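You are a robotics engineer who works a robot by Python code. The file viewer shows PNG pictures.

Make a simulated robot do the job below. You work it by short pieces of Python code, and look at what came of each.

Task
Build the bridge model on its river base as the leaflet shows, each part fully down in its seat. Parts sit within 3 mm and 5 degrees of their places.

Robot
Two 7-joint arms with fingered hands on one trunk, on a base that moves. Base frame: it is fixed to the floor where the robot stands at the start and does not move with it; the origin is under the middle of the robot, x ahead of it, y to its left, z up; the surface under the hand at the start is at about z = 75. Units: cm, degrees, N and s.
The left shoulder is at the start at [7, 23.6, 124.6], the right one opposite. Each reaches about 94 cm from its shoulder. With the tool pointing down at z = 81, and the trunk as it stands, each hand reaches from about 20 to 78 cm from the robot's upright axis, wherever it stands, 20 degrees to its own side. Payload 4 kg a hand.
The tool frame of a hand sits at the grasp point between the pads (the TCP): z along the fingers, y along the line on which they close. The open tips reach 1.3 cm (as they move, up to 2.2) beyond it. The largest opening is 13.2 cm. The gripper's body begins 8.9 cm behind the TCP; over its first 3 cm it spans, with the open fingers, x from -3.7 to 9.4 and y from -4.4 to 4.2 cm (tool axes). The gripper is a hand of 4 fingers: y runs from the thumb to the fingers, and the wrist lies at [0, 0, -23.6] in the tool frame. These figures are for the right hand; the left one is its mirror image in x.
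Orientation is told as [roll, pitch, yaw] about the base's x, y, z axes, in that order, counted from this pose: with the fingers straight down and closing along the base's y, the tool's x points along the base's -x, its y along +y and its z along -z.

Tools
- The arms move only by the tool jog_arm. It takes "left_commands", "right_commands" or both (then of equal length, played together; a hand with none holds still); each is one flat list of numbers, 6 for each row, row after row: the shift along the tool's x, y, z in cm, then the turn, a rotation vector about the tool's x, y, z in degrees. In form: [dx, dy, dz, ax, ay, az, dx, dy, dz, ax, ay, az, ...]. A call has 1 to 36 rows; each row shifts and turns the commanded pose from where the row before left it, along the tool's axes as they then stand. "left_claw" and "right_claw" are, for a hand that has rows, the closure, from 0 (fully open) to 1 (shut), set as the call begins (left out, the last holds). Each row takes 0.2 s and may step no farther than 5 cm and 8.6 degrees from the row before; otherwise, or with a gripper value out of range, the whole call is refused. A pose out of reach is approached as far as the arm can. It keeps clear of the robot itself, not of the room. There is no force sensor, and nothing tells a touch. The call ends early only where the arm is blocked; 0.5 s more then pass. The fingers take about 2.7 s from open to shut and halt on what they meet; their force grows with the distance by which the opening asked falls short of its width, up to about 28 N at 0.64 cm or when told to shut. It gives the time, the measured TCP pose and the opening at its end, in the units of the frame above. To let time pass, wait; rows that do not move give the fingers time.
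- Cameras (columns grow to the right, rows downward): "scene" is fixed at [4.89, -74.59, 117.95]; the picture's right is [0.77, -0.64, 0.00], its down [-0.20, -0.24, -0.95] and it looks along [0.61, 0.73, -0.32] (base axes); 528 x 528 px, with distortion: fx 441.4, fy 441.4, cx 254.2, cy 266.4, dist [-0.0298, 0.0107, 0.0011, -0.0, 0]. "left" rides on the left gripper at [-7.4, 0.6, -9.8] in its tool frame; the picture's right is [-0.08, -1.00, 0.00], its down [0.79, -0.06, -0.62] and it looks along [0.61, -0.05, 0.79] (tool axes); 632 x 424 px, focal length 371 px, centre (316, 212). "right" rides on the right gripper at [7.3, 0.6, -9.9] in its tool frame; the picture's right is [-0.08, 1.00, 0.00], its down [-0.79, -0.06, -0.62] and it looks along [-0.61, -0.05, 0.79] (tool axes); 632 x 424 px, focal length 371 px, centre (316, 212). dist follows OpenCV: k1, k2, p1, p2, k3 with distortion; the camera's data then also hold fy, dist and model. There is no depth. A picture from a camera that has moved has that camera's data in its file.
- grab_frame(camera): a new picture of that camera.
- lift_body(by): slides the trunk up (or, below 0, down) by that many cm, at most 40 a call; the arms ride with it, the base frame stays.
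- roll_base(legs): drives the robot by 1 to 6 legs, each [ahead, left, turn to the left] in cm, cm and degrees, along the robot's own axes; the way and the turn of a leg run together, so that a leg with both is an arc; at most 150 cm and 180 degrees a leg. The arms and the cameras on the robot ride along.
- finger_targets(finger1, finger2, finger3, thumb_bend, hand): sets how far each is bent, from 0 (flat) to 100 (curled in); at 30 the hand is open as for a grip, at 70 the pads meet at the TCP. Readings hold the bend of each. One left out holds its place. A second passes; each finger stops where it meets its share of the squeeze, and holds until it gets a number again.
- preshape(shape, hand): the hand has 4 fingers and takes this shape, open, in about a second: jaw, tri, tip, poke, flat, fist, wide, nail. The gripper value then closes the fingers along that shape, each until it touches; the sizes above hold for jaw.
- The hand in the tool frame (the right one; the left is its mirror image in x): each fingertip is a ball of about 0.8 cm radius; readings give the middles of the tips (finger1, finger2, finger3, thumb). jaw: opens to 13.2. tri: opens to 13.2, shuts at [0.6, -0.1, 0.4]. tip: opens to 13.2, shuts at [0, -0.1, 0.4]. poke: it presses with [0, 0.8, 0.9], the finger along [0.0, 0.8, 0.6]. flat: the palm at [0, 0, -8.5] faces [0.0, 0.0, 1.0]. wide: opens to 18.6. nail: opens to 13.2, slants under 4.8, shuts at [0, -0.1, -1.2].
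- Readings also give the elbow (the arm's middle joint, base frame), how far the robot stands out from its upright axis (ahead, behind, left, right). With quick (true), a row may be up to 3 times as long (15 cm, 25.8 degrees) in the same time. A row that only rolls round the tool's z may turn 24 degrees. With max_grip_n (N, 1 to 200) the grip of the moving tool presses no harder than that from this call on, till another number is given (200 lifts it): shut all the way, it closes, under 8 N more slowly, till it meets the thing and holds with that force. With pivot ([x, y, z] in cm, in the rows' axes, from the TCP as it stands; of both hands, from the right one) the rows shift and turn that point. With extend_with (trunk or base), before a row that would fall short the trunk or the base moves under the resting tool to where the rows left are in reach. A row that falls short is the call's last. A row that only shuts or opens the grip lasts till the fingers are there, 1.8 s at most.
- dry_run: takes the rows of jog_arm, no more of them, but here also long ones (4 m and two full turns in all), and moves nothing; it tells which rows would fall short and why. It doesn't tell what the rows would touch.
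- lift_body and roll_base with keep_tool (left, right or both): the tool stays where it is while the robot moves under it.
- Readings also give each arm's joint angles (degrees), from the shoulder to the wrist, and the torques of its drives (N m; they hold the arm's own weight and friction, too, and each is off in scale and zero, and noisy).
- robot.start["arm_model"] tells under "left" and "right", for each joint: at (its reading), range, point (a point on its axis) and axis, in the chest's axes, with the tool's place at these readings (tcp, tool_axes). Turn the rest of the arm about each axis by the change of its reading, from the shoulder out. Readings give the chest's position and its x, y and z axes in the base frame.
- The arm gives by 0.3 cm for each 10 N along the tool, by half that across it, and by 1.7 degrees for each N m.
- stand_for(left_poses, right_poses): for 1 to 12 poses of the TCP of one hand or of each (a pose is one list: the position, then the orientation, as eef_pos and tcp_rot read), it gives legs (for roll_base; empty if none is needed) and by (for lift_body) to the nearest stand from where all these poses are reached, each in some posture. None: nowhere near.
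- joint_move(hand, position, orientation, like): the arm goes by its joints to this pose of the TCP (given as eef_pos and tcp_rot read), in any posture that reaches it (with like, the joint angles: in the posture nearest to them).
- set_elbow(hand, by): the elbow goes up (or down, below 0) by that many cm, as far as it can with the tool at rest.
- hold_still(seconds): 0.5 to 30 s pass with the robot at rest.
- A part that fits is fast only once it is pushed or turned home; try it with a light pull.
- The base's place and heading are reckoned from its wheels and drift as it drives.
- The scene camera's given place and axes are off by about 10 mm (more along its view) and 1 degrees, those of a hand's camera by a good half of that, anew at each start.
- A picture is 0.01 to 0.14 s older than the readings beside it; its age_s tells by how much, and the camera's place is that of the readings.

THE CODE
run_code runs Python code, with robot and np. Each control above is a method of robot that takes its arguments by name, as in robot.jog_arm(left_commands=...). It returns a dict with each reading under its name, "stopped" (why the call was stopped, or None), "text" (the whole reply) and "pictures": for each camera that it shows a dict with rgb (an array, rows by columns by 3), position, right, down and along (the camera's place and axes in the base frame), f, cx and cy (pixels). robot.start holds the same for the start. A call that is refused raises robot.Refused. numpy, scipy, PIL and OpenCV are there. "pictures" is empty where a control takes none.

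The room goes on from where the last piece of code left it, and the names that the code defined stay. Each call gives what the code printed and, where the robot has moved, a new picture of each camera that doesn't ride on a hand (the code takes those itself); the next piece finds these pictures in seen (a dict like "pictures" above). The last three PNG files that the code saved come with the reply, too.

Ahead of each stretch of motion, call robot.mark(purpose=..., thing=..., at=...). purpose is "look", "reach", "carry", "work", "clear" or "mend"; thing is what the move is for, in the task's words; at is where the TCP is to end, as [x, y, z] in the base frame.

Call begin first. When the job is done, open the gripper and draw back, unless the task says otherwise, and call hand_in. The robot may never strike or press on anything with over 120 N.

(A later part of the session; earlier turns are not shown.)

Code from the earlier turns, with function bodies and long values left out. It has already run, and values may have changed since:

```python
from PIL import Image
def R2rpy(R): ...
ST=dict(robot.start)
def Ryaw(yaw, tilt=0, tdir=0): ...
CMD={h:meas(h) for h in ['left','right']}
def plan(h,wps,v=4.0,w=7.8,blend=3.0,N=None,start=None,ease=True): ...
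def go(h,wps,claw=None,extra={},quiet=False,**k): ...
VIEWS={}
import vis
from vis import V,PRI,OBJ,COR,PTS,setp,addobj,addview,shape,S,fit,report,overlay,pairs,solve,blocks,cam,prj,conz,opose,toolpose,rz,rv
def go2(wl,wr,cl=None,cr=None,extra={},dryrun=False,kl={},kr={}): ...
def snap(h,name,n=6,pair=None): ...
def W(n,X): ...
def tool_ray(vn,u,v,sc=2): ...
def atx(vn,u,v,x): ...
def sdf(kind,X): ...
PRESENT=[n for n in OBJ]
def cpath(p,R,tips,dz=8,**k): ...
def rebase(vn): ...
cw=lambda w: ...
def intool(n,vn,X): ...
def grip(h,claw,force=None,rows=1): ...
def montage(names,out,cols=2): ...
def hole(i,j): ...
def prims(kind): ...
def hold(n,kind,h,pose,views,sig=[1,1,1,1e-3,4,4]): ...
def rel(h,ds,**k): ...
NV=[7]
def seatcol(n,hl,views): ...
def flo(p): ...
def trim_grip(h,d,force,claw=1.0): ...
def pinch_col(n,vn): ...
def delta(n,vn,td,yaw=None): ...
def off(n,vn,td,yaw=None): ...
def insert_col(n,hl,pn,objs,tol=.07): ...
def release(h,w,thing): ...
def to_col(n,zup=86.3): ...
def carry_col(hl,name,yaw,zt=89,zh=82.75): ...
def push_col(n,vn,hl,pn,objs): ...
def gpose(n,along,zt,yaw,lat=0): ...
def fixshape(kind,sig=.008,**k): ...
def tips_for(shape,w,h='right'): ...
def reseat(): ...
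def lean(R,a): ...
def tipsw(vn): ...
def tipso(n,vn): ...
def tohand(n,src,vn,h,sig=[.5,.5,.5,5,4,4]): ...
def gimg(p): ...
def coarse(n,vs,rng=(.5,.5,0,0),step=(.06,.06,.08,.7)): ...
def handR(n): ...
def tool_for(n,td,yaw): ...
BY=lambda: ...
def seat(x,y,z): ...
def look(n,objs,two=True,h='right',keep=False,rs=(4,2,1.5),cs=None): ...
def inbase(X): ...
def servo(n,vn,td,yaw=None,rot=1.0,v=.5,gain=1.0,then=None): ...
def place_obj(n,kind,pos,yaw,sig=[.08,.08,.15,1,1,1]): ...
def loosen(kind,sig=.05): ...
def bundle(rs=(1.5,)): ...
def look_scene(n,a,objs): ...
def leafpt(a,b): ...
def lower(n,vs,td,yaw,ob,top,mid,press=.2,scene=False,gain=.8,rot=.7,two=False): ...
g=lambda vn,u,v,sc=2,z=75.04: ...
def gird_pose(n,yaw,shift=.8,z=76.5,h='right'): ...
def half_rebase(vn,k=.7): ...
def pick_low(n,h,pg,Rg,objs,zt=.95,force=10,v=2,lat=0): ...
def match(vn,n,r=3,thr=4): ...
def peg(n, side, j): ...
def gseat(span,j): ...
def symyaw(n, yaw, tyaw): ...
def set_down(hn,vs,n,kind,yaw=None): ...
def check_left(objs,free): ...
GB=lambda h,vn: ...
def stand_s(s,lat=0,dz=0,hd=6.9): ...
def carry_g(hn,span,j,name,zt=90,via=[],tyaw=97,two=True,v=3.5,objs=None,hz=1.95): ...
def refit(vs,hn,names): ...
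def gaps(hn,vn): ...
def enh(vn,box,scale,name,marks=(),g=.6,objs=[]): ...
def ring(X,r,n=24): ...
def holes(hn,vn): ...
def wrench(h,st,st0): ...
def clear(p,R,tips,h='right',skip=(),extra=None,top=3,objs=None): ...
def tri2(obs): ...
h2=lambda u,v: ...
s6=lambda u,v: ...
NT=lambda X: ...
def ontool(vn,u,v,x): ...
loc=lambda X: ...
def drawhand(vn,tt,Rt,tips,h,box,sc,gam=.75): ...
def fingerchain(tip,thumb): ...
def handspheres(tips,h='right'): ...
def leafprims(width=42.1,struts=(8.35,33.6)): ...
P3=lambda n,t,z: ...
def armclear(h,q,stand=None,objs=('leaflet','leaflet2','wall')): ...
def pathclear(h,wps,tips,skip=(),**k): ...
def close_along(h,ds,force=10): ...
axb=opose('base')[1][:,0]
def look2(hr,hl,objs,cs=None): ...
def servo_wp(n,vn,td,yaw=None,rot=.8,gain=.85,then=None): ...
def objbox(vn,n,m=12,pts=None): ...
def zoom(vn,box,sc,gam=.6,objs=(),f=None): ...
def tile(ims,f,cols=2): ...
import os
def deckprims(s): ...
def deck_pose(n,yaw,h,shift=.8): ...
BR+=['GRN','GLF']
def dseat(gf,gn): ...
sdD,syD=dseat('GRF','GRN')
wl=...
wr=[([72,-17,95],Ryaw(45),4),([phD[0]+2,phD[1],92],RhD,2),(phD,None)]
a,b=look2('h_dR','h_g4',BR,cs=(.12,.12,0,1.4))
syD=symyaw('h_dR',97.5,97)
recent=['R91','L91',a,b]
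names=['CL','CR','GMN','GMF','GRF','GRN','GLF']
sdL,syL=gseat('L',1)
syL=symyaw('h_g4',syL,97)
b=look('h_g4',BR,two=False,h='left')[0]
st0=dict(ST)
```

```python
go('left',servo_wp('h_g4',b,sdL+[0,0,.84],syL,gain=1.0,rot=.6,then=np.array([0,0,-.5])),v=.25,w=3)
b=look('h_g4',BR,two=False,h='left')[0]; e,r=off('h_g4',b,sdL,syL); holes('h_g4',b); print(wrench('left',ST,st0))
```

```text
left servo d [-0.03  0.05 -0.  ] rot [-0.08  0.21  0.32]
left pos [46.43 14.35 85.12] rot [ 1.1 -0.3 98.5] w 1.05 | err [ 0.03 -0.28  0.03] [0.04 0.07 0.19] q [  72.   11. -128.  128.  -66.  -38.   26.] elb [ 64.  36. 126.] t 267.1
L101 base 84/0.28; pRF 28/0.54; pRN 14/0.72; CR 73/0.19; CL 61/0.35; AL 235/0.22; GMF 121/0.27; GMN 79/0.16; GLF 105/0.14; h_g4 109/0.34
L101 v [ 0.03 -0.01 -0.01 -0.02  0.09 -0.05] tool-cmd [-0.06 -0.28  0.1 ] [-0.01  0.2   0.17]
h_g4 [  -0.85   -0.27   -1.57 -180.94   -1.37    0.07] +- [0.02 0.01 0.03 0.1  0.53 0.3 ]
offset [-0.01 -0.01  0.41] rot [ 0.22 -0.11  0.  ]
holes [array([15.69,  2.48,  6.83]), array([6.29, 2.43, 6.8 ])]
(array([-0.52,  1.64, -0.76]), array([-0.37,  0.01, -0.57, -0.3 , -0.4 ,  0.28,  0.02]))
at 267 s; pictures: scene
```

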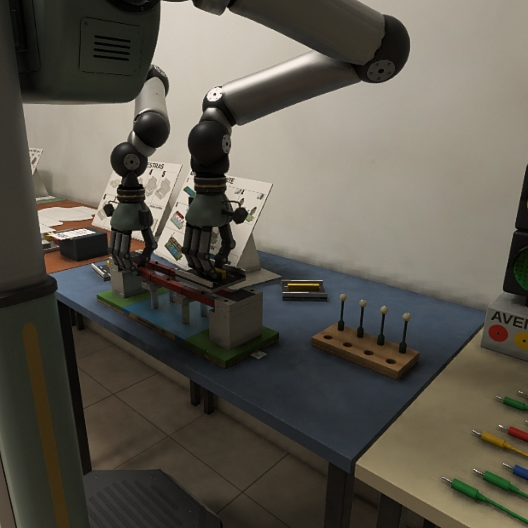

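```python
robot.mark(purpose="work",thing="sixth girder: press home",at=flo(CMD['left'][0]-[0,0,.4]))
go('left',[(CMD['left'][0]-[0,0,.48],None)],v=.25)
b=look('h_g4',BR,two=False,h='left')[0]; e,r=off('h_g4',b,sdL,syL); holes('h_g4',b); print(wrench('left',ST,st0))
overlay(b,'a.png',(72,0,532,400),2.4,objs=[])
```

```text
left pos [46.44 14.38 84.75] rot [ 1.1 -0.2 98.2] w 1.08 | err [ 0.04 -0.25  0.14] [-0.06  0.06 -0.11] q [  71.   11. -129.  127.  -65.  -39.   25.] elb [ 64.  36. 126.] t 268.0
L102 base 88/0.35; pRF 29/0.52; pRN 16/0.55; pLN 2/0.38; CR 63/0.14; CL 57/0.32; AL 232/0.23; GMF 114/0.19; GMN 82/0.27; GLF 102/0.16; h_g4 116/0.25
L102 v [ 0.05  0.02 -0.04  0.05  0.01  0.09] tool-cmd [-0.05 -0.23  0.14] [-0.02  0.12  0.07]
h_g4 [  -0.87   -0.29   -1.54 -180.12   -0.94    0.43] +- [0.02 0.01 0.02 0.09 0.5  0.25]
offset [0.   0.03 0.01] rot [-0.22  0.19  0.73]
holes [array([15.72,  2.52,  6.4 ]), array([6.32, 2.35, 6.43])]
(array([-0.31, -0.38, -1.42]), array([-0.47,  0.15, -0.11, -0.09,  0.12,  0.03, -0.01]))
at 268 s; pictures: scene, a.png
```

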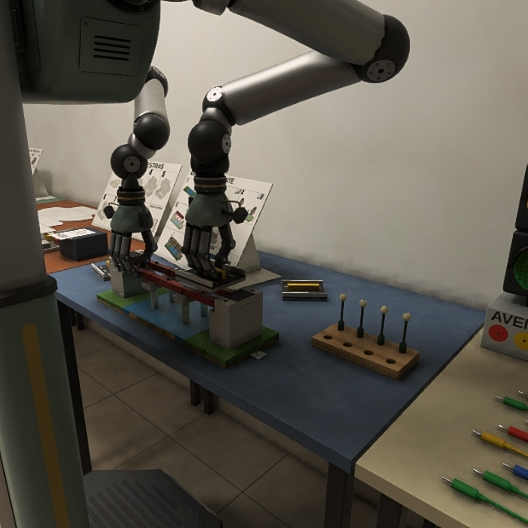

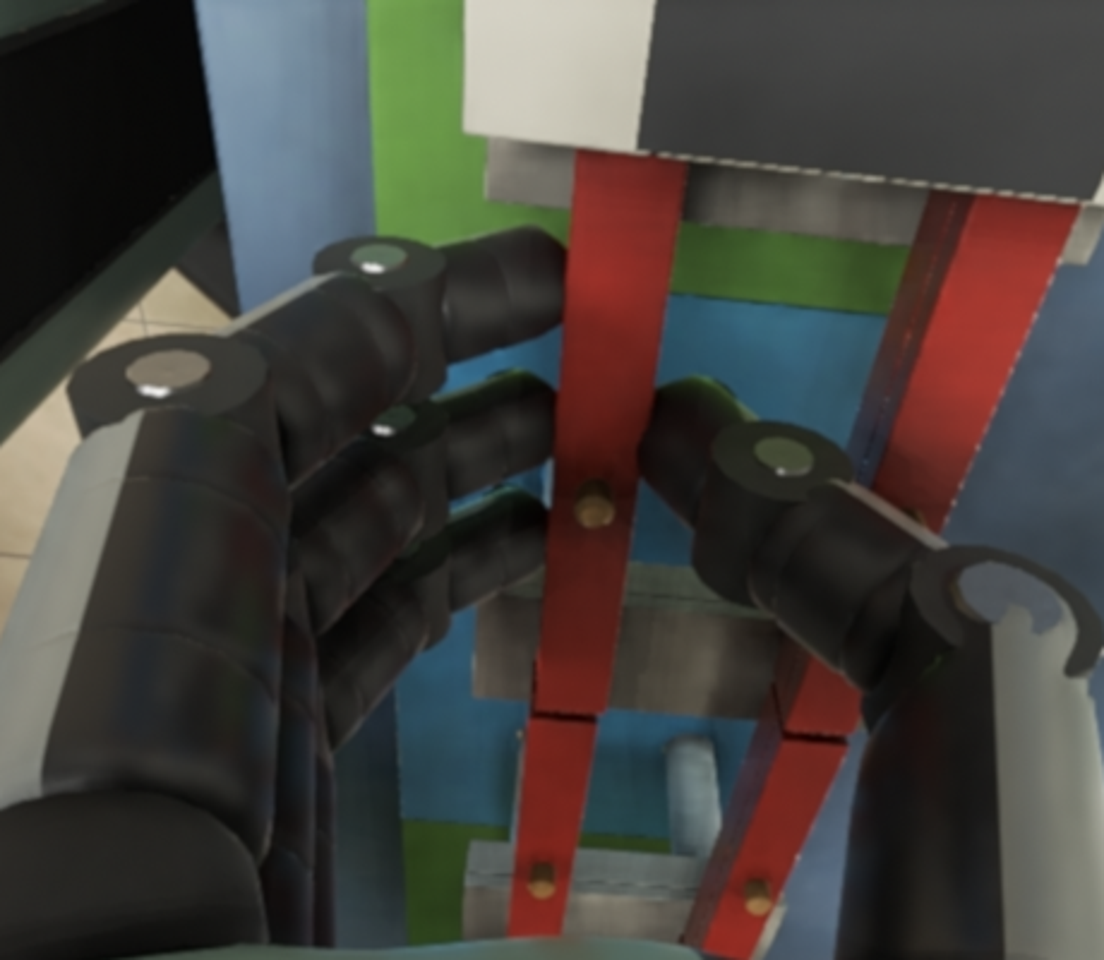

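```python
set_down('h_g4',[b],'GLN','girder'); BR+=['GLN']
release('left',2.7,'sixth girder'); go('left',[(CMD['left'][0]+[0,0,5],None)],v=2)
a,b=look2('h_dR',None,BR); recent+=[a,b]
for n in names+['GLN']: OBJ[n]['views']=[v for v in OBJ[n]['views'] if v in recent]
for n in ['CL','GMN','GMF','GLF']: OBJ[n]['views']=[a,b]; PRI['o_'+n]=(V['o_'+n].copy(),np.array([.04,.04,.02,.3,.3,.3]))
names=['CL','CR','GMN','GMF','GRF','GRN','GLF','GLN']
fit(pairs(recent),['v_'+v for v in recent]+['o_'+n for n in names]+['o_h_dR'],rs=(2,1.5,1.5)); report(pairs([a,b]))
for n in names: print(n,inbase(W(n,[0,0,0])),V['o_'+n][3:])
sdD,_=dseat('GRF','GRN'); print(_); off('h_dR',a,sdD,syD)
overlay(b,'a.png',(72,0,532,424),2.4)
```

```text
left pos [46.55 14.46 84.73] rot [ 1.1 -0.3 98.4] w 2.77 | err [ 0.15 -0.17  0.12] [0.04 0.07 0.09] q [  71.   11. -129.  127.  -65.  -39.   24.] elb [ 64.  36. 126.] t 269.3
[[-2.29, 2.08, 0.48], [0.0, 2.11, 0.55], [2.25, 2.06, 0.55], [0.03, -2.44, 0.34]] [62.0, 62.0, 62.0, 61.0]
left pos [46.54 14.33 89.45] rot [ 1.  -0.1 98.3] w 2.75 | err [ 0.14 -0.3  -0.16] [-0.14 -0.06 -0.01] q [  76.   10. -125.  135.  -72.  -35.   35.] elb [ 65.  35. 128.] t 270.5
R103 base 42/0.15; pLF 3/0.48; pLN 6/0.17; CL 88/0.17; AR 8/0.27; AL 25/0.11; GMF 90/0.13; GMN 68/0.21; GRF 5/0.11; GLF 51/0.25; h_dR 434/0.30; GLN 40/0.55
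L103 base 135/0.23; pRF 16/0.32; pRN 9/0.85; pLN 7/0.25; CR 85/0.20; CL 63/0.43; AR 15/0.32; AL 170/0.18; GMF 125/0.19; GMN 114/0.20; GRF 29/0.25; GRN 9/1.13; GLF 106/0.10; GLN 134/0.36
R103 v [ 0.08  0.03  0.05 -0.01 -0.07  0.  ] tool-cmd [-0.01  0.04  0.01]
L103 v [0.01 0.02 0.05 0.01 0.03 0.04] tool-cmd [-0.02 -0.23 -0.02]
o_h_dR [ 0.77 -0.14 -2.56 -0.24 -0.52  0.43] [0.   0.   0.01 0.04 0.13 0.07]
R103 base 42/0.15; pLF 2/0.53; pLN 6/0.16; CL 85/0.15; AR 7/0.25; AL 25/0.13; GMF 88/0.13; GMN 66/0.13; GRF 5/0.07; GLF 53/0.15; h_dR 434/0.30; GLN 35/0.15
L103 base 135/0.23; pRF 16/0.29; pRN 8/0.77; pLN 5/0.29; CR 86/0.19; CL 63/0.17; AR 15/0.36; AL 169/0.17; GMF 124/0.21; GMN 113/0.14; GRF 29/0.22; GRN 9/1.14; GLF 106/0.17; GLN 135/0.16
CL [ 5.52 -0.1   5.05] [97.25 -0.38  0.02]
CR [-5.5  -0.05  5.06] [97.01 -0.41 -0.02]
GMN [-0.02  2.43  6.45] [97.25  0.13 -0.66]
GMF [-0.02 -2.63  6.45] [96.83  0.04  0.03]
GRF [-10.96  -2.49   6.47] [97.48  0.25  0.36]
GRN [-11.04   2.42   6.52] [96.78 -0.34 -1.13]
GLF [11.07 -2.56  6.48] [-82.02   0.05  -0.05]
GLN [11.07  2.45  6.46] [-81.81  -0.11  -0.12]
pegs [-10.96  -2.5    8.02] [-11.03   2.45   8.07] 4.952
97.96770297282094
offset [-0.01  0.39  2.17] rot [-0.25 -0.66 -0.73]
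at 270 s; pictures: scene, a.png
```

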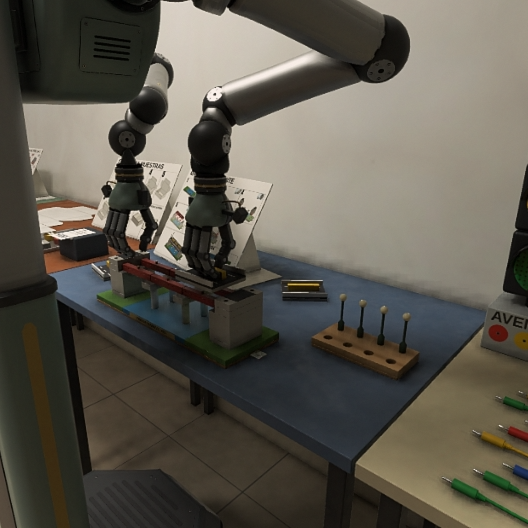

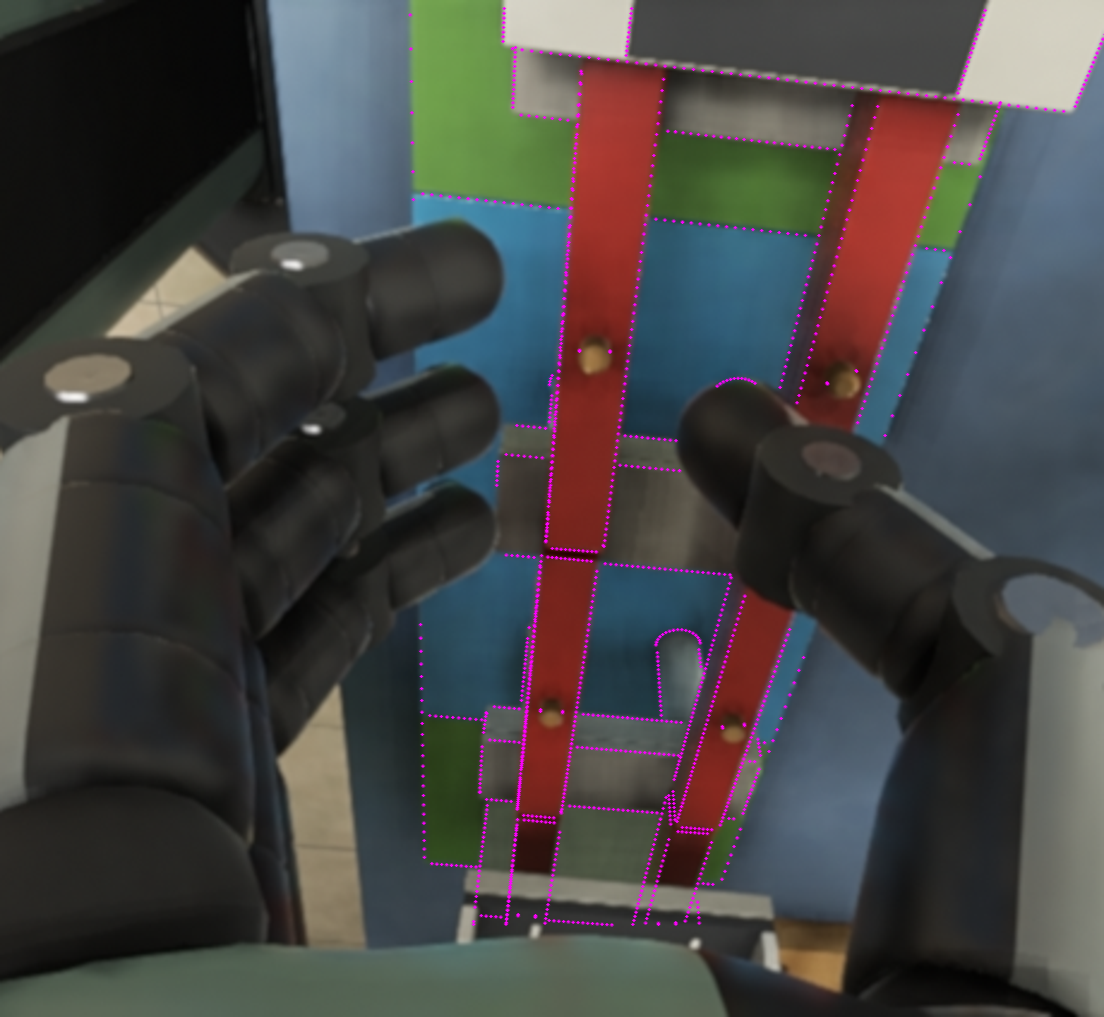

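```python
hh=S('girder')['h']
pk=lambda n,z:[W(n,[.3*np.cos(t),.3*np.sin(t),hh+z]) for t in np.linspace(0,6.28,14)]
ims=[zoom('L103',(260,325,400,395),7,.6,objs=['GRN','GRF','GMN','GMF']),zoom('L91',(140,325,280,395),7,.6,objs=['GRN','GRF','GMN','GMF'])]
for n in ('GRN','GRF'):
    q=prj(cam('R91'),W(n,[0,0,hh])); bx=(int(q[0]-35),int(q[1]-15),int(q[0]+35),int(q[1]+20))
    keep=VIEWS['R91']['rgb']; VIEWS['R91']['rgb']=(255*(keep/255.)**.6).astype(np.uint8)
    overlay('R91','t.png',bx,14,objs=[n],marks=[np.array(pk(n,0)),np.array([W(n,[0,0,hh+.6])])]); VIEWS['R91']['rgb']=keep; ims.append(np.array(Image.open('t.png')))
tile(ims,'a.png'); os.remove('t.png')
```

```text
at 270 s; pictures: a.png
```

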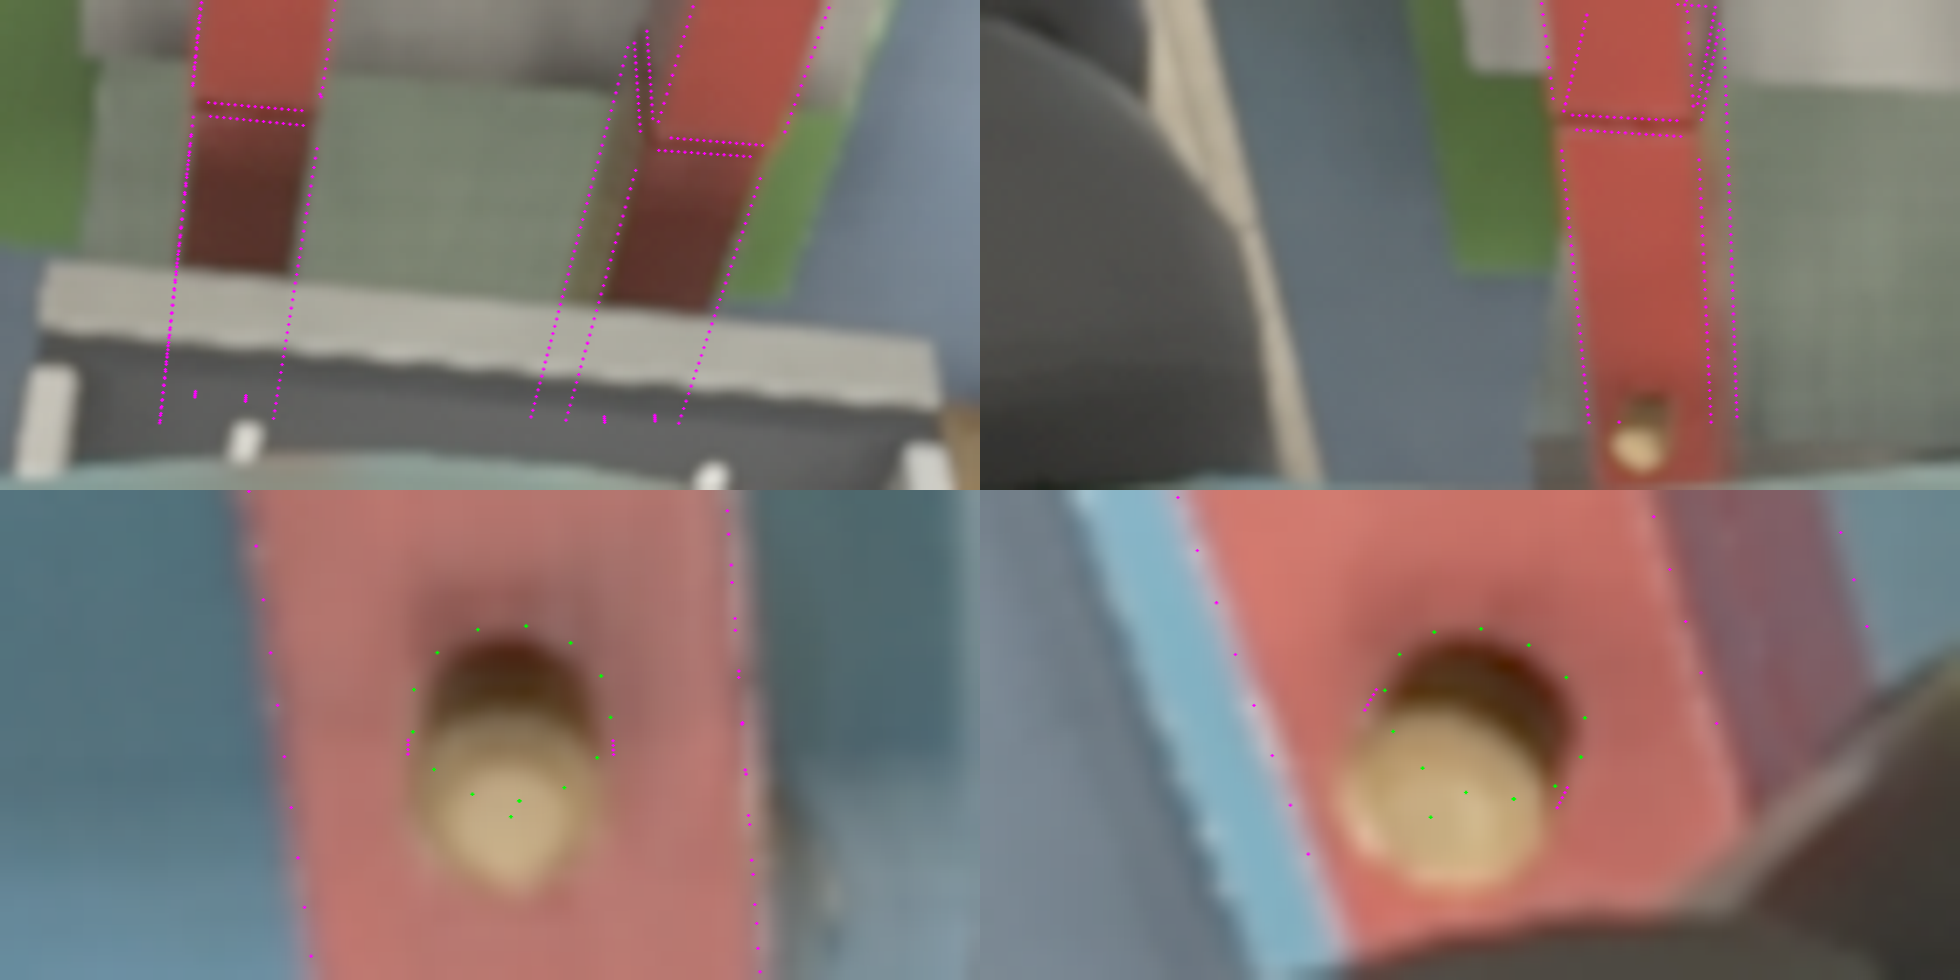

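```python
pL,RL=deck_pose('dL',V['o_dL'][3],'left'); c=CMD['left'][0]
wl=[([48,22,90.3],None,3),([pL[0],pL[1]-4,88],RL,4),(pL+[0,0,4],RL)]
print(pathclear('left',wl,np.array(ST['left_fingertips'])))
syD=symyaw('h_dR',97.5,97)
wr=servo_wp('h_dR',a,sdD+axb*.22+[0,0,1.6],syD,gain=1,rot=1,then=np.array([0,0,-.78]))
robot.mark(purpose="carry",thing="right deck (the left hand goes on to the left deck)",at=flo(tool_for('h_dR',sdD,syD)[0]))
go2(wl,wr,dryrun=True,kr=dict(v=.5,w=3)); go2(wl,wr,kr=dict(v=.5,w=3))
vl=look(None,['dL'],two=False,h='left')
a=look('h_dR',BR,two=False,h='right')[0]; off('h_dR',a,sdD,syD); gaps('h_dR',a); st0=dict(ST)
def dholes(hn,vn):
    t,R=opose(hn,vn); print('holes',sorted([inbase(t+R@[0,s*2.5,0]).tolist() for s in(-1,1)],key=lambda x:x[1]))
dholes('h_dR',a); overlay(a,'a.png',None,2)
```

```text
(9, [('AL', (2.46, 3)), ('dL', (2.92, 8)), ('GLN', (3.43, 0)), ('GLF', (3.77, 0)), ('table', (5.23, 8))])
right servo d [-0.01 -0.17 -0.57] rot [0.25 0.66 0.73]
9 every row is in reach
left fingertips at the last pose, as now bent (base frame): [[49.9, 44.2, 81.1], [49.7, 41.9, 81.1], [49.6, 39.6, 81.1], [54.2, 41.5, 81.2]]
right fingertips at the last pose, as now bent (base frame): [[51.1, -11.0, 87.6], [50.8, -8.7, 87.6], [50.5, -6.4, 87.6], [53.3, -8.4, 87.8]]
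left pos [51.82 41.62 81.55] rot [-0.1  0.2 85.3] w 2.75 | err [-0.02 -0.29 -0.09] [-0.21 -0.08  0.21] q [  68.   70. -123.  118.  -42.  -29.  -64.] elb [ 41.  61. 132.] t 273.2
right pos [51.87 -8.6  88.09] rot [ 0.8 -0.1 98. ] w 0.8 | err [-0.03 -0.04 -0.1 ] [-0.24  0.25  0.24] q [  72.   31. -123.  135.  -69.  -40.   10.] elb [ 69. -31. 127.] t 273.2
L104 dL 563/0.21
L104 v [ 0.02  0.02  0.    0.01  0.   -0.05] tool-cmd [-0.13 -0.27 -0.09] [-0.13 -0.03  0.21]
R105 base 48/0.18; pLF 12/0.15; pLN 14/0.31; CL 108/0.16; AR 40/0.41; AL 11/0.03; GMF 118/0.18; GMN 86/0.19; GLF 30/0.19; h_dR 437/0.30; GLN 20/0.14
R105 v [ 0.06  0.03  0.02 -0.06 -0.04 -0.01] tool-cmd [-0.04  0.03 -0.06] [-0.29  0.2   0.22]
h_dR [ 0.77 -0.14 -2.56 -0.25 -0.61  0.44] +- [0.   0.   0.01 0.04 0.14 0.07]
offset [-0.07  0.2   0.74] rot [-0.42  0.09  0.23]
ends along the bridge [-16.19  -5.39]
holes [[-10.769805531039713, -2.478619714315533, 8.774007518345064], [-10.814085758939148, 2.5211679109959078, 8.786773222387813]]
at 273 s; pictures: scene, a.png
```

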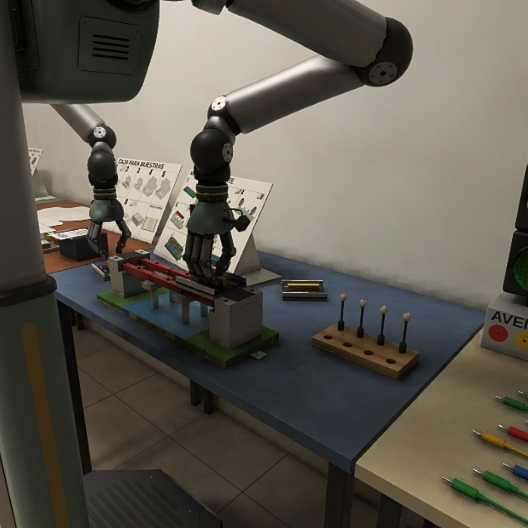

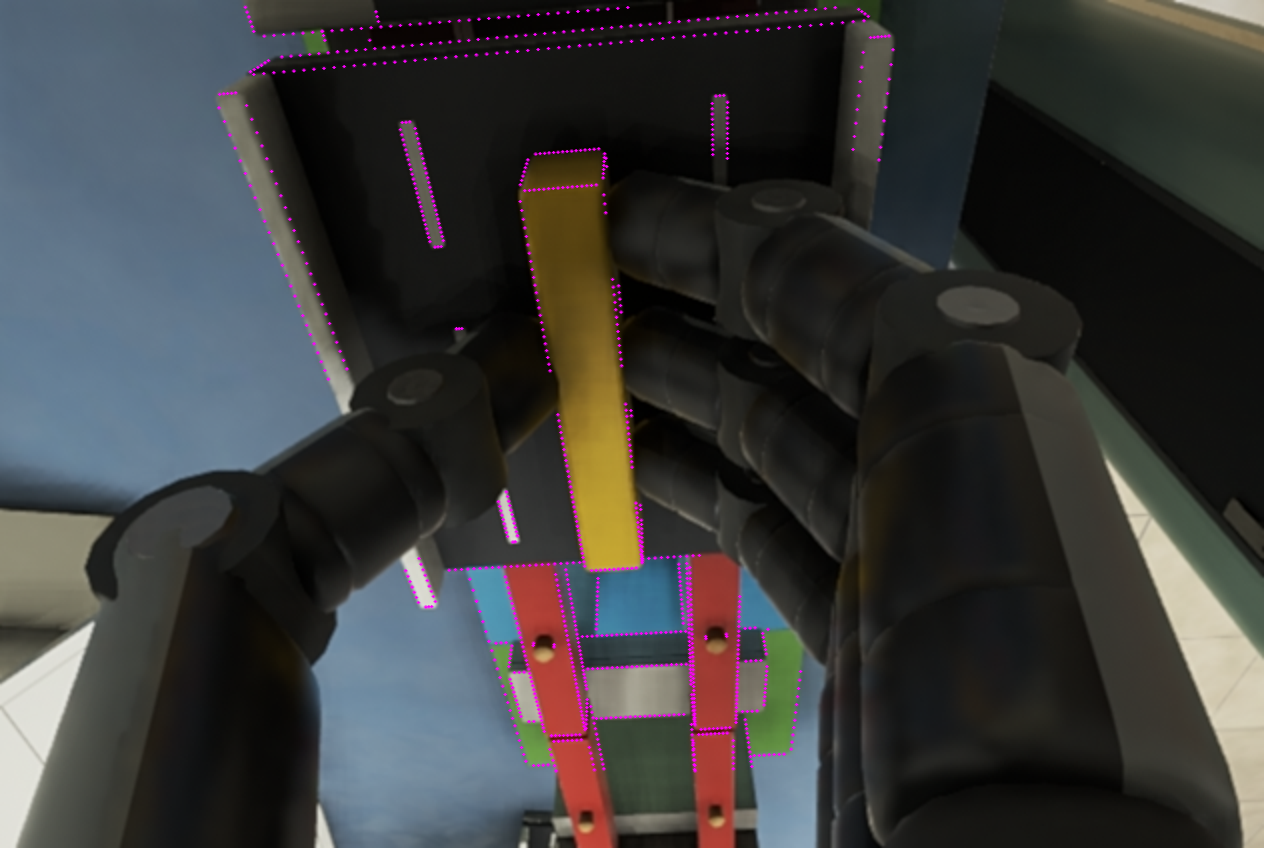

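```python
go('right',servo_wp('h_dR',a,sdD+[0,0,.74],syD+.15,gain=.9,rot=.5),v=.25,w=3)
a=look('h_dR',BR,two=False,h='right')[0]; off('h_dR',a,sdD,syD); gaps('h_dR',a); dholes('h_dR',a); print(wrench('right',ST,st0)); st0=dict(ST)
```

```text
right servo d [ 0.06 -0.18  0.  ] rot [ 0.21 -0.05 -0.04]
right pos [51.91 -8.62 88.16] rot [ 0.3 -0.5 97.9] w 0.8 | err [-0.05  0.12 -0.04] [ 0.02 -0.15  0.17] q [  72.   31. -123.  135.  -68.  -40.    9.] elb [ 69. -31. 128.] t 273.7
R106 base 48/0.14; pLF 12/0.23; pLN 14/0.23; CL 107/0.16; AR 54/0.48; AL 12/0.05; GMF 119/0.17; GMN 85/0.19; GLF 30/0.16; h_dR 420/0.34; GLN 20/0.08
R106 v [ 0.05 -0.01 -0.04 -0.15 -0.02 -0.01] tool-cmd [-0.06  0.07 -0.03] [-0.15 -0.06  0.24]
h_dR [ 0.77 -0.14 -2.57 -0.26 -0.6   0.45] +- [0.   0.   0.01 0.04 0.14 0.07]
offset [-0.01  0.07  0.77] rot [-0.08 -0.2   0.21]
ends along the bridge [-16.33  -5.53]
holes [[-10.904531898471738, -2.519123380354336, 8.818588394659363], [-10.946935744505915, 2.4806704447811425, 8.802352016408454]]
(array([-0.07,  0.02,  0.51]), array([-0.52,  0.13,  0.04,  0.35,  0.02, -0.06,  0.04]))
at 274 s; pictures: scene
```

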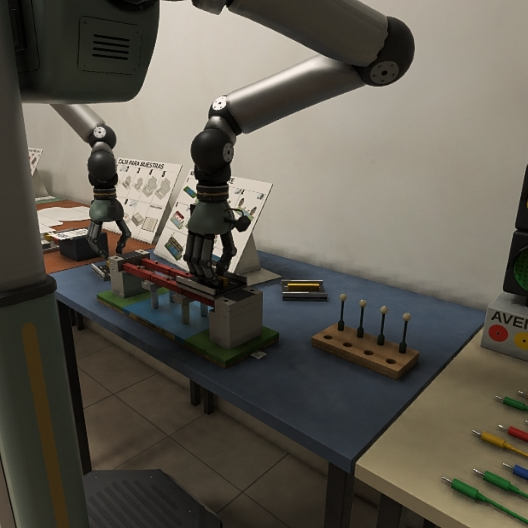

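```python
go('right',servo_wp('h_dR',a,sdD+[0,0,.74],syD+.15,gain=.8,rot=0,then=np.array([0,0,-.45])),v=.25,w=3)
a=look('h_dR',BR,two=False,h='right')[0]; e,r=off('h_dR',a,sdD,syD); gaps('h_dR',a); dholes('h_dR',a); print(wrench('right',ST,st0))
```

```text
right servo d [ 0.01 -0.06 -0.03] rot [ 0.  0. -0.]
right pos [51.88 -8.84 87.63] rot [ 0.4 -0.5 97.9] w 0.8 | err [-0.09 -0.04 -0.09] [ 0.   -0.05  0.17] q [  72.   32. -123.  135.  -67.  -40.    8.] elb [ 69. -31. 127.] t 274.7
R107 base 50/0.15; pLF 14/0.27; pLN 16/0.22; CL 106/0.17; AR 47/0.32; AL 10/0.06; GMF 127/0.14; GMN 90/0.21; GLF 24/0.13; h_dR 421/0.36; GLN 15/0.13
R107 v [ 0.    0.04  0.04 -0.04 -0.    0.06] tool-cmd [-0.11  0.02  0.01] [-0.11  0.01  0.27]
h_dR [ 0.77 -0.14 -2.56 -0.23 -0.59  0.47] +- [0.   0.   0.01 0.04 0.14 0.07]
offset [-0.06 -0.04  0.33] rot [-0.05 -0.13  0.27]
ends along the bridge [-16.42  -5.62]
holes [[-10.999980303524001, -2.4607535760802652, 8.378327179257246], [-11.047338910929653, 2.5390110726729236, 8.367809604322906]]
(array([ 0.08,  0.07, -1.88]), array([-0.32,  0.03,  0.07, -0.51, -0.02,  0.01, -0.05]))
at 275 s; pictures: scene
```

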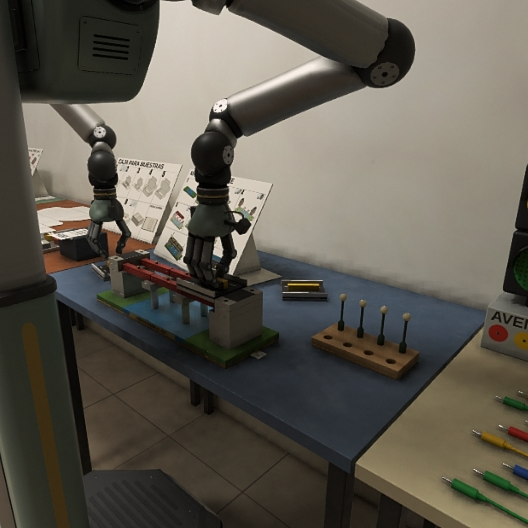

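```python
robot.mark(purpose="work",thing="right deck: press home",at=flo(CMD['right'][0]-[0,0,.4]))
go('right',[(CMD['right'][0]+[.04,.02,-.48],None)],v=.25)
a=look('h_dR',BR,two=False,h='right')[0]; e,r=off('h_dR',a,sdD,syD); gaps('h_dR',a); dholes('h_dR',a); print(wrench('right',ST,st0))
overlay(a,'a.png',None,2,objs=[])
sn='S%d'%NV[0]; snap('scene',sn,10); zoom(sn,(140,245,280,350),10,.7,f='b.png');
```

```text
right pos [52.02 -8.79 87.43] rot [ 0.3 -0.5 97.9] w 0.83 | err [ 0.01 -0.01  0.19] [ 0.02 -0.15  0.17] q [  71.   32. -124.  134.  -67.  -41.    7.] elb [ 68. -32. 127.] t 275.5
R108 base 46/0.14; pLF 16/0.10; pLN 16/0.31; CL 104/0.23; AR 77/0.31; AL 7/0.08; GMF 131/0.15; GMN 93/0.18; GLF 19/0.24; h_dR 422/0.27; GLN 12/0.11
R108 v [-0.06  0.05 -0.05 -0.1   0.04  0.07] tool-cmd [-0.11  0.07  0.11] [-0.1  -0.11  0.32]
h_dR [ 0.77 -0.12 -2.54 -0.25 -0.29  0.46] +- [0.   0.   0.01 0.04 0.14 0.07]
offset [-0.03  0.03 -0.02] rot [-0.08  0.05  0.29]
ends along the bridge [-16.36  -5.56]
holes [[-10.933672447378596, -2.5006234656539013, 8.025432643345033], [-10.982950102414396, 2.4991310842989036, 8.03054663791321]]
(array([-0.12,  0.45, -6.34]), array([-1.28, -0.2 , -0.55, -1.23,  0.08,  0.  , -0.02]))
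at 276 s; pictures: scene, a.png, b.png
```

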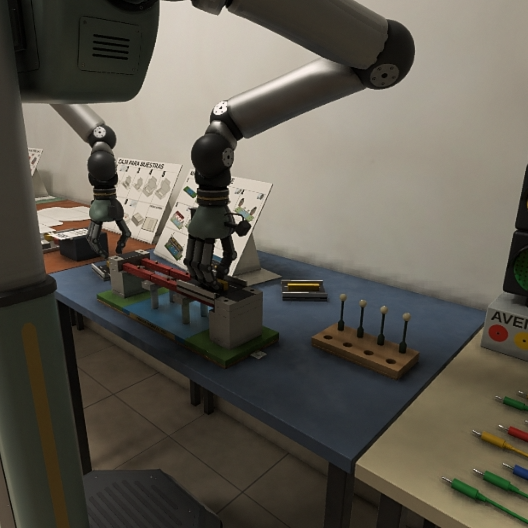

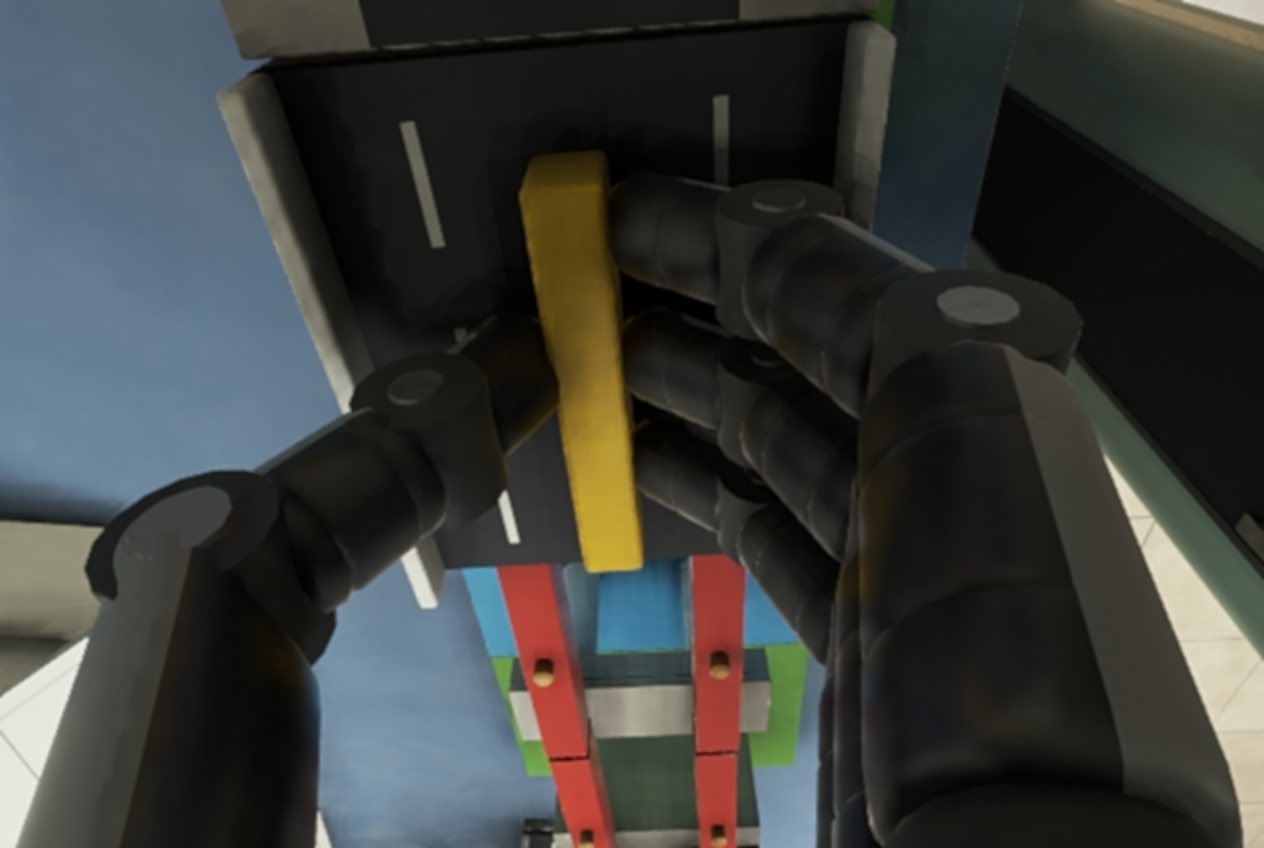

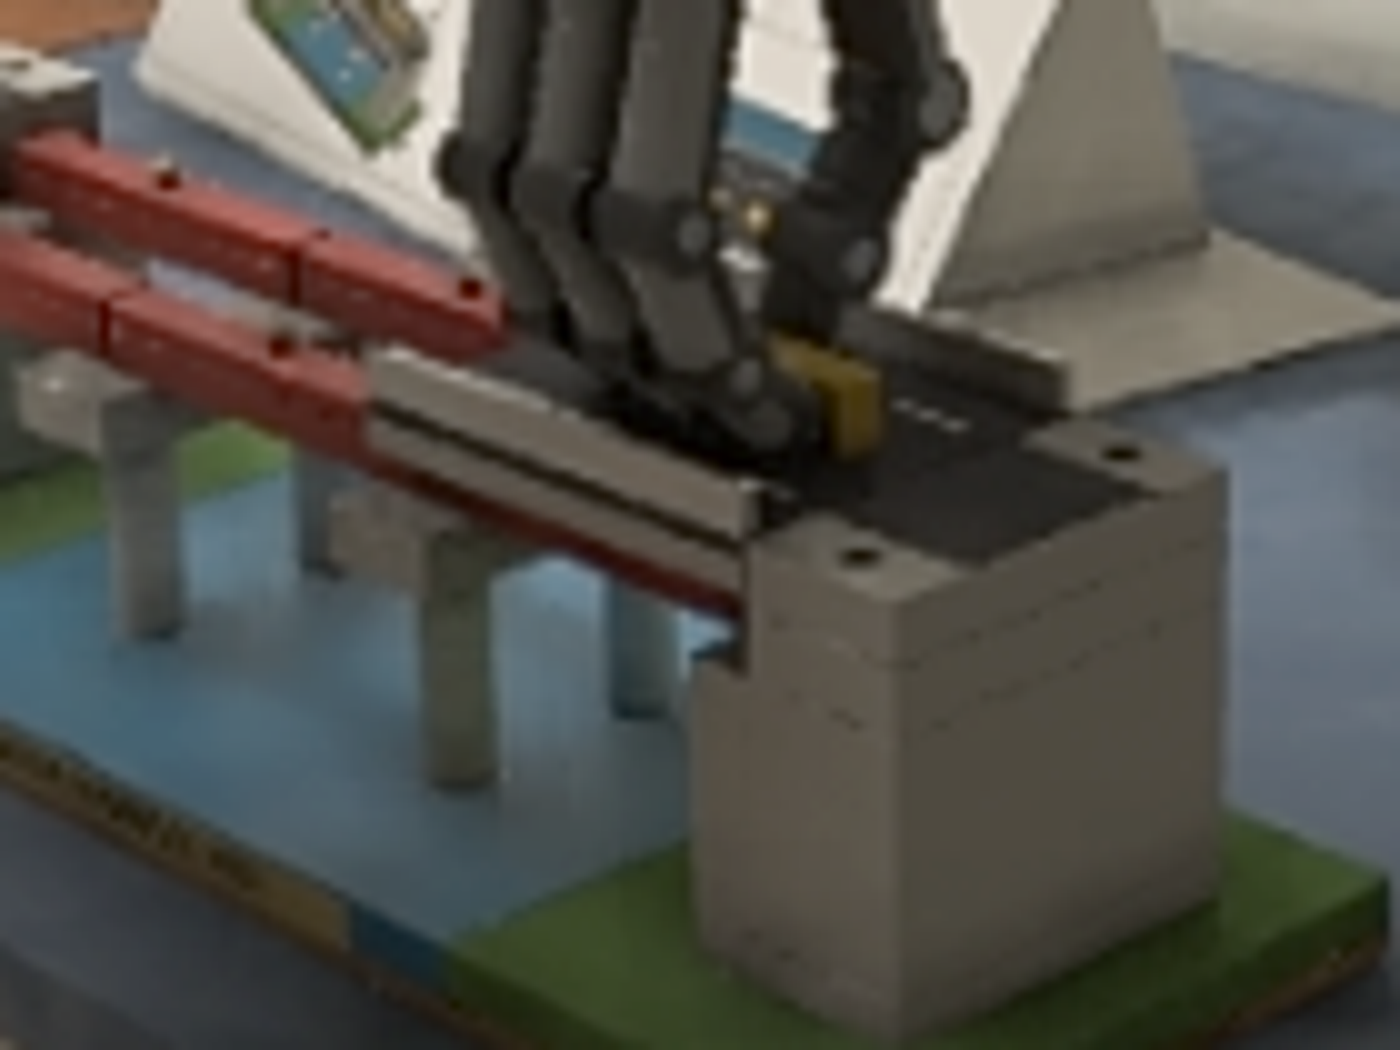

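```python
set_down('h_dR',[a],'DR','deck'); BR+=['DR']
release('right',2.5,'right deck')
half_rebase(vl[0],.8)
go2([(pL+[0,0,2.3],RL,1),(pL-[0,0,.02],None)],[(CMD['right'][0]+[0,0,3],None)],kl=dict(v=2),kr=dict(v=2))
vl=look(None,['dL'],two=False,h='left'); print(tipso('dL',vl[0]))
a=look(None,BR,two=False,h='right')[0]; recent+=[a]
fit(pairs([a]),['v_'+a,'o_DR'],rs=(2,1.5)); print(inbase(W('DR',[0,0,0])),V['o_DR'][3:]); report(pairs([a]))
overlay(a,'a.png',None,1.6); overlay(vl[0],'b.png',None,1.6)
pM,RM=deck_pose('dM',V['o_dM'][3],'right'); print(pM,cpath(pM,RM,tips_for('jaw',2.5,'right'),dz=8,h='right'))
wr=[([58,-8,91.5],None,3),([pM[0]-3,pM[1],88],RM,4),(pM+[0,0,4],RM)]
print(pathclear('right',wr,np.array(ST['right_fingertips']))); print(robot.dry_run(right_commands=plan('right',wr+[(pM,None)])[0].ravel().tolist())['text'])
```

```text
right pos [51.83 -8.85 87.26] rot [ 0.5 -0.3 97.9] w 2.82 | err [-0.18 -0.07  0.02] [-0.21  0.02  0.18] q [  71.   32. -124.  134.  -67.  -41.    7.] elb [ 68. -31. 127.] t 277.2
[[2.29, 2.31, 0.3], [0.03, 2.15, 0.36], [-2.29, 2.12, 0.46], [0.0, -1.88, 0.22]] [61.0, 62.0, 62.0, 63.0]
left pos [52.03 41.87 77.58] rot [-0.1  0.2 85.3] w 2.75 | err [ 0.19 -0.04 -0.04] [-0.21 -0.08  0.21] q [  64.   66. -124.  112.  -36.  -29.  -67.] elb [ 42.  60. 130.] t 278.4
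right pos [52.06 -8.63 90.17] rot [ 0.4 -0.4 97.8] w 2.51 | err [ 0.05  0.15 -0.07] [-0.09 -0.06  0.07] q [  75.   31. -122.  139.  -71.  -38.   14.] elb [ 69. -31. 129.] t 278.4
L109 dL 580/0.25
L109 v [-0.03 -0.05  0.06  0.03  0.01 -0.05] tool-cmd [-0.04 -0.09  0.04] [-0.13 -0.    0.16]
[[ 2.99  2.12  2.14]
 [ 0.7   2.14  2.08]
 [-1.55  2.08  2.08]
 [ 0.63 -2.47  2.24]]
R110 base 69/0.23; pLF 13/0.21; pLN 13/0.39; CL 105/0.15; AR 29/0.42; AL 49/0.17; GMF 131/0.21; GMN 90/0.30; GLF 63/0.18; GLN 44/0.21; DR 413/0.51
R110 v [ 0.09 -0.03 -0.03 -0.08 -0.04  0.18] tool-cmd [ 0.05  0.06 -0.02] [-0.13 -0.11  0.37]
[-10.95   0.04   8.04] [97.02 -0.27 -0.21]
R110 base 67/0.17; pLF 13/0.19; pLN 13/0.36; CL 105/0.16; AR 29/0.21; AL 50/0.12; GMF 131/0.31; GMN 90/0.30; GLF 63/0.15; GLN 44/0.19; DR 540/0.28
[82.91 -4.99 77.64] [('dM', 0.13), ('table', 1.23), ('leaflet', 8.52)]
(10, [('DR', (1.59, 0)), ('dM', (2.87, 9)), ('AR', (3.81, 0)), ('GRF', (3.92, 0)), ('GRN', (4.0, 0))])
every row is in reach
right fingertips at the last pose, as now bent (base frame): [[83.4, -8.0, 77.1], [81.6, -6.5, 77.1], [79.8, -5.1, 77.0], [84.4, -3.4, 77.2]]
at 278 s; pictures: scene, a.png, b.png
```

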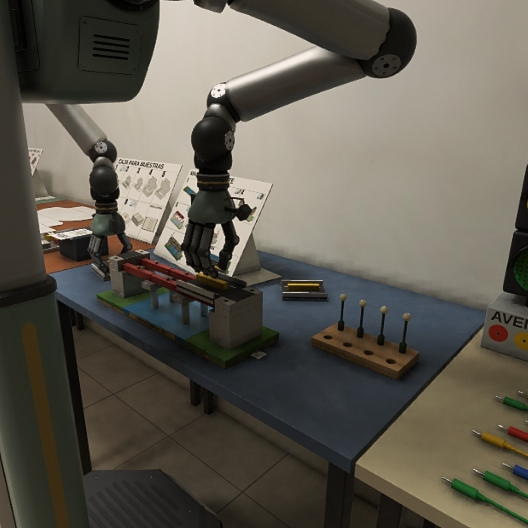

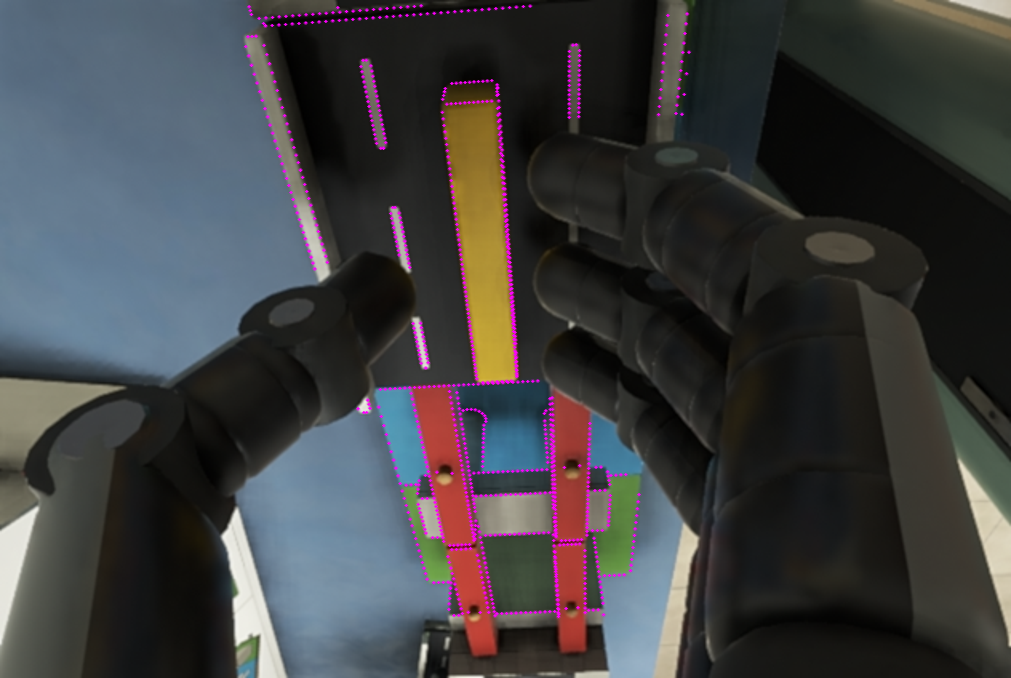

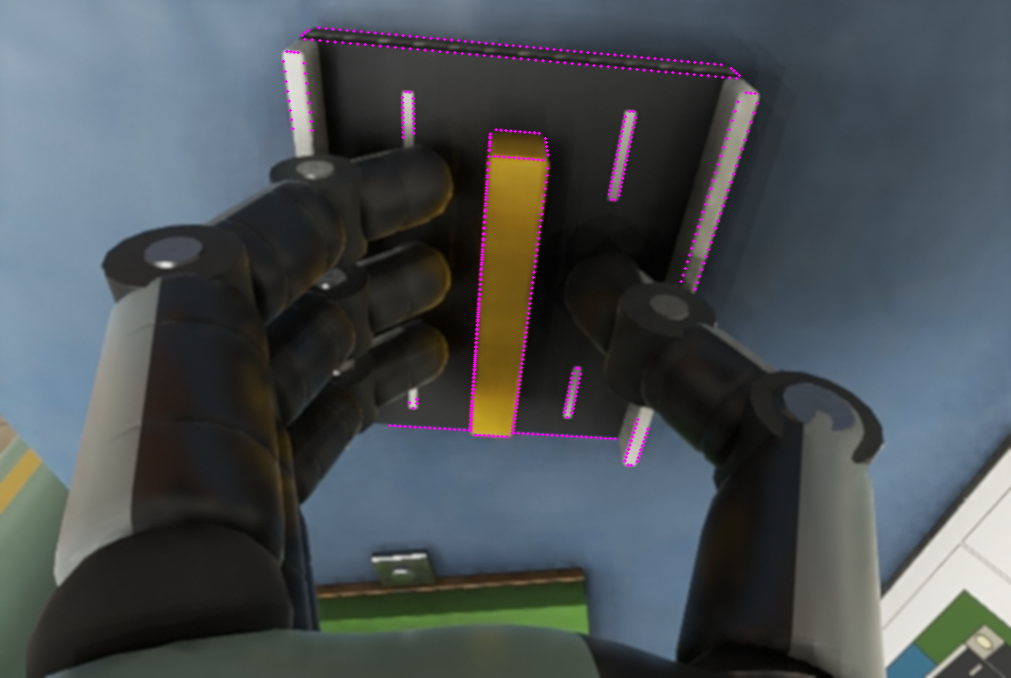

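```python
robot.mark(purpose="reach",thing="left deck (left hand) and middle deck (right hand)",at=flo(pM))
go2([(CMD['left'][0]+[0,0,.001],None)],wr,cl=1.0,extra={'max_grip_n':12})
print(ST['left_fingertips'],ST['left_width'])
NV[0]+=1; vn='L%d'%NV[0]; snap('left',vn,8); V['v_'+vn][:]=V['v_'+vl[0]]*.7; vsD=[vn]
tohand('h_dL','dL',vn,'left',sig=[.5,.5,.06,5,2,1.5]); OBJ['h_dL']['views']=vsD
coarse('h_dL',vsD,(.2,.4,0,1.4)); fit(pairs(vsD,['h_dL']),['o_h_dL'],rs=(3,2,1.5)); print(V['o_h_dL'],vis.COV['o_h_dL']); report(pairs(vsD,['h_dL'])); print(tipso('h_dL',vn)); PRESENT.remove('dL')
vr=look(None,['dM'],two=False,h='right'); print(tipso('dM',vr[0]))
sdE,yE=dseat('GLF','GLN'); print(yE); syE=symyaw('h_dL',97.3,97)
phE,RhE=tool_for('h_dL',sdE-axb*.35+[0,0,1.9],syE); print(phE,R2rpy(RhE)); c=CMD['left'][0]
wl=[(c+[0,0,3],None,2),([c[0],c[1]-3,88],None,3),([51,30,91.3],Ryaw(91),3),([phE[0],phE[1],91.3],RhE,1.2),(phE,None)]
def heldclear(hn,wps,objs,**k):
    h=OBJ[hn]['hand']; rows,end=plan(h,wps,**k); p,R=CMD[h]; Rl,tl=handR(hn); s=S('deck'); best={}
    G=np.array([[x,y,z] for x in np.linspace(-s['a'],s['a'],12) for y in np.linspace(-s['b'],s['b'],10) for z in (0,)])
    for i,r in enumerate(rows):
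        for f in (.5,1):
            pp=p+R@r[:3]*f; RR=R@rv(r[3:]*f); X=(G@Rl.T+tl)@RR.T+pp
            for n in objs:
                t,Ro=opose(n); d=sdf(OBJ[n]['kind'],(X-t)@Ro).min()
                if d<best.get(n,(99,))[0]: best[n]=(round(float(d),2),i)
        p,R=pp,RR
    return sorted(best.items(),key=lambda kv:kv[1])[:4]
print(heldclear('h_dL',wl,PRESENT)); print(robot.dry_run(left_commands=plan('left',wl)[0].ravel().tolist())['text'])
overlay(vn,'a.png',None,1.6); overlay(vr[0],'b.png',None,1.6)
```

```text
left pos [52.07 41.9  77.59] rot [-0.1  0.2 85.3] w 0.81 | err [ 0.23 -0.01 -0.03] [-0.21 -0.08  0.21] q [  64.   66. -124.  112.  -36.  -29.  -67.] elb [ 43.  60. 130.] t 280.9
right pos [82.97 -4.97 81.56] rot [  0.3  -0.1 138.9] w 2.42 | err [ 0.06  0.02 -0.08] [-0.16  0.27  0.04] q [  78.   20. -121.   76.  -54.   -2.  -74.] elb [ 71. -25. 130.] t 280.9
[[-2.34, 1.08, 0.48], [-0.01, 1.08, 0.48], [2.18, 1.08, 0.45], [-0.08, -1.34, 0.34]] 0.81
in hand from table [-0.75  0.02 -2.62 -0.2   0.02 -0.14]
[-0.69 -0.15 -2.62  0.04 -0.22 -0.08] [0.   0.   0.01 0.04 0.14 0.07]
L111 h_dL 477/0.23
[[ 3.04  1.22  2.14]
 [ 0.71  1.22  2.15]
 [-1.48  1.22  2.18]
 [ 0.77 -1.2   2.28]]
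R112 dM 517/0.23
R112 v [ 0.05 -0.05  0.07  0.05  0.03  0.11] tool-cmd [-0.02  0.02 -0.04] [-0.08  0.33  0.2 ]
[[-3.04  1.99  5.99]
 [-0.75  2.03  6.07]
 [ 1.5   2.16  6.16]
 [-0.77 -2.2   6.19]]
pegs [11.06 -2.56  8.03] [11.07  2.46  8.  ] 5.016
97.12132888317895
[49.   14.27 89.33] [ 0.22  0.08 97.26]
[('AL', (0.88, 10)), ('GLF', (1.45, 10)), ('GLN', (1.47, 10)), ('GMN', (1.91, 10))]
every row is in reach
left fingertips at the last pose, as now bent (base frame): [[47.7, 16.4, 88.8], [48.0, 14.2, 88.8], [48.3, 11.9, 88.8], [50.5, 14.5, 89.0]]
at 281 s; pictures: scene, a.png, b.png
```

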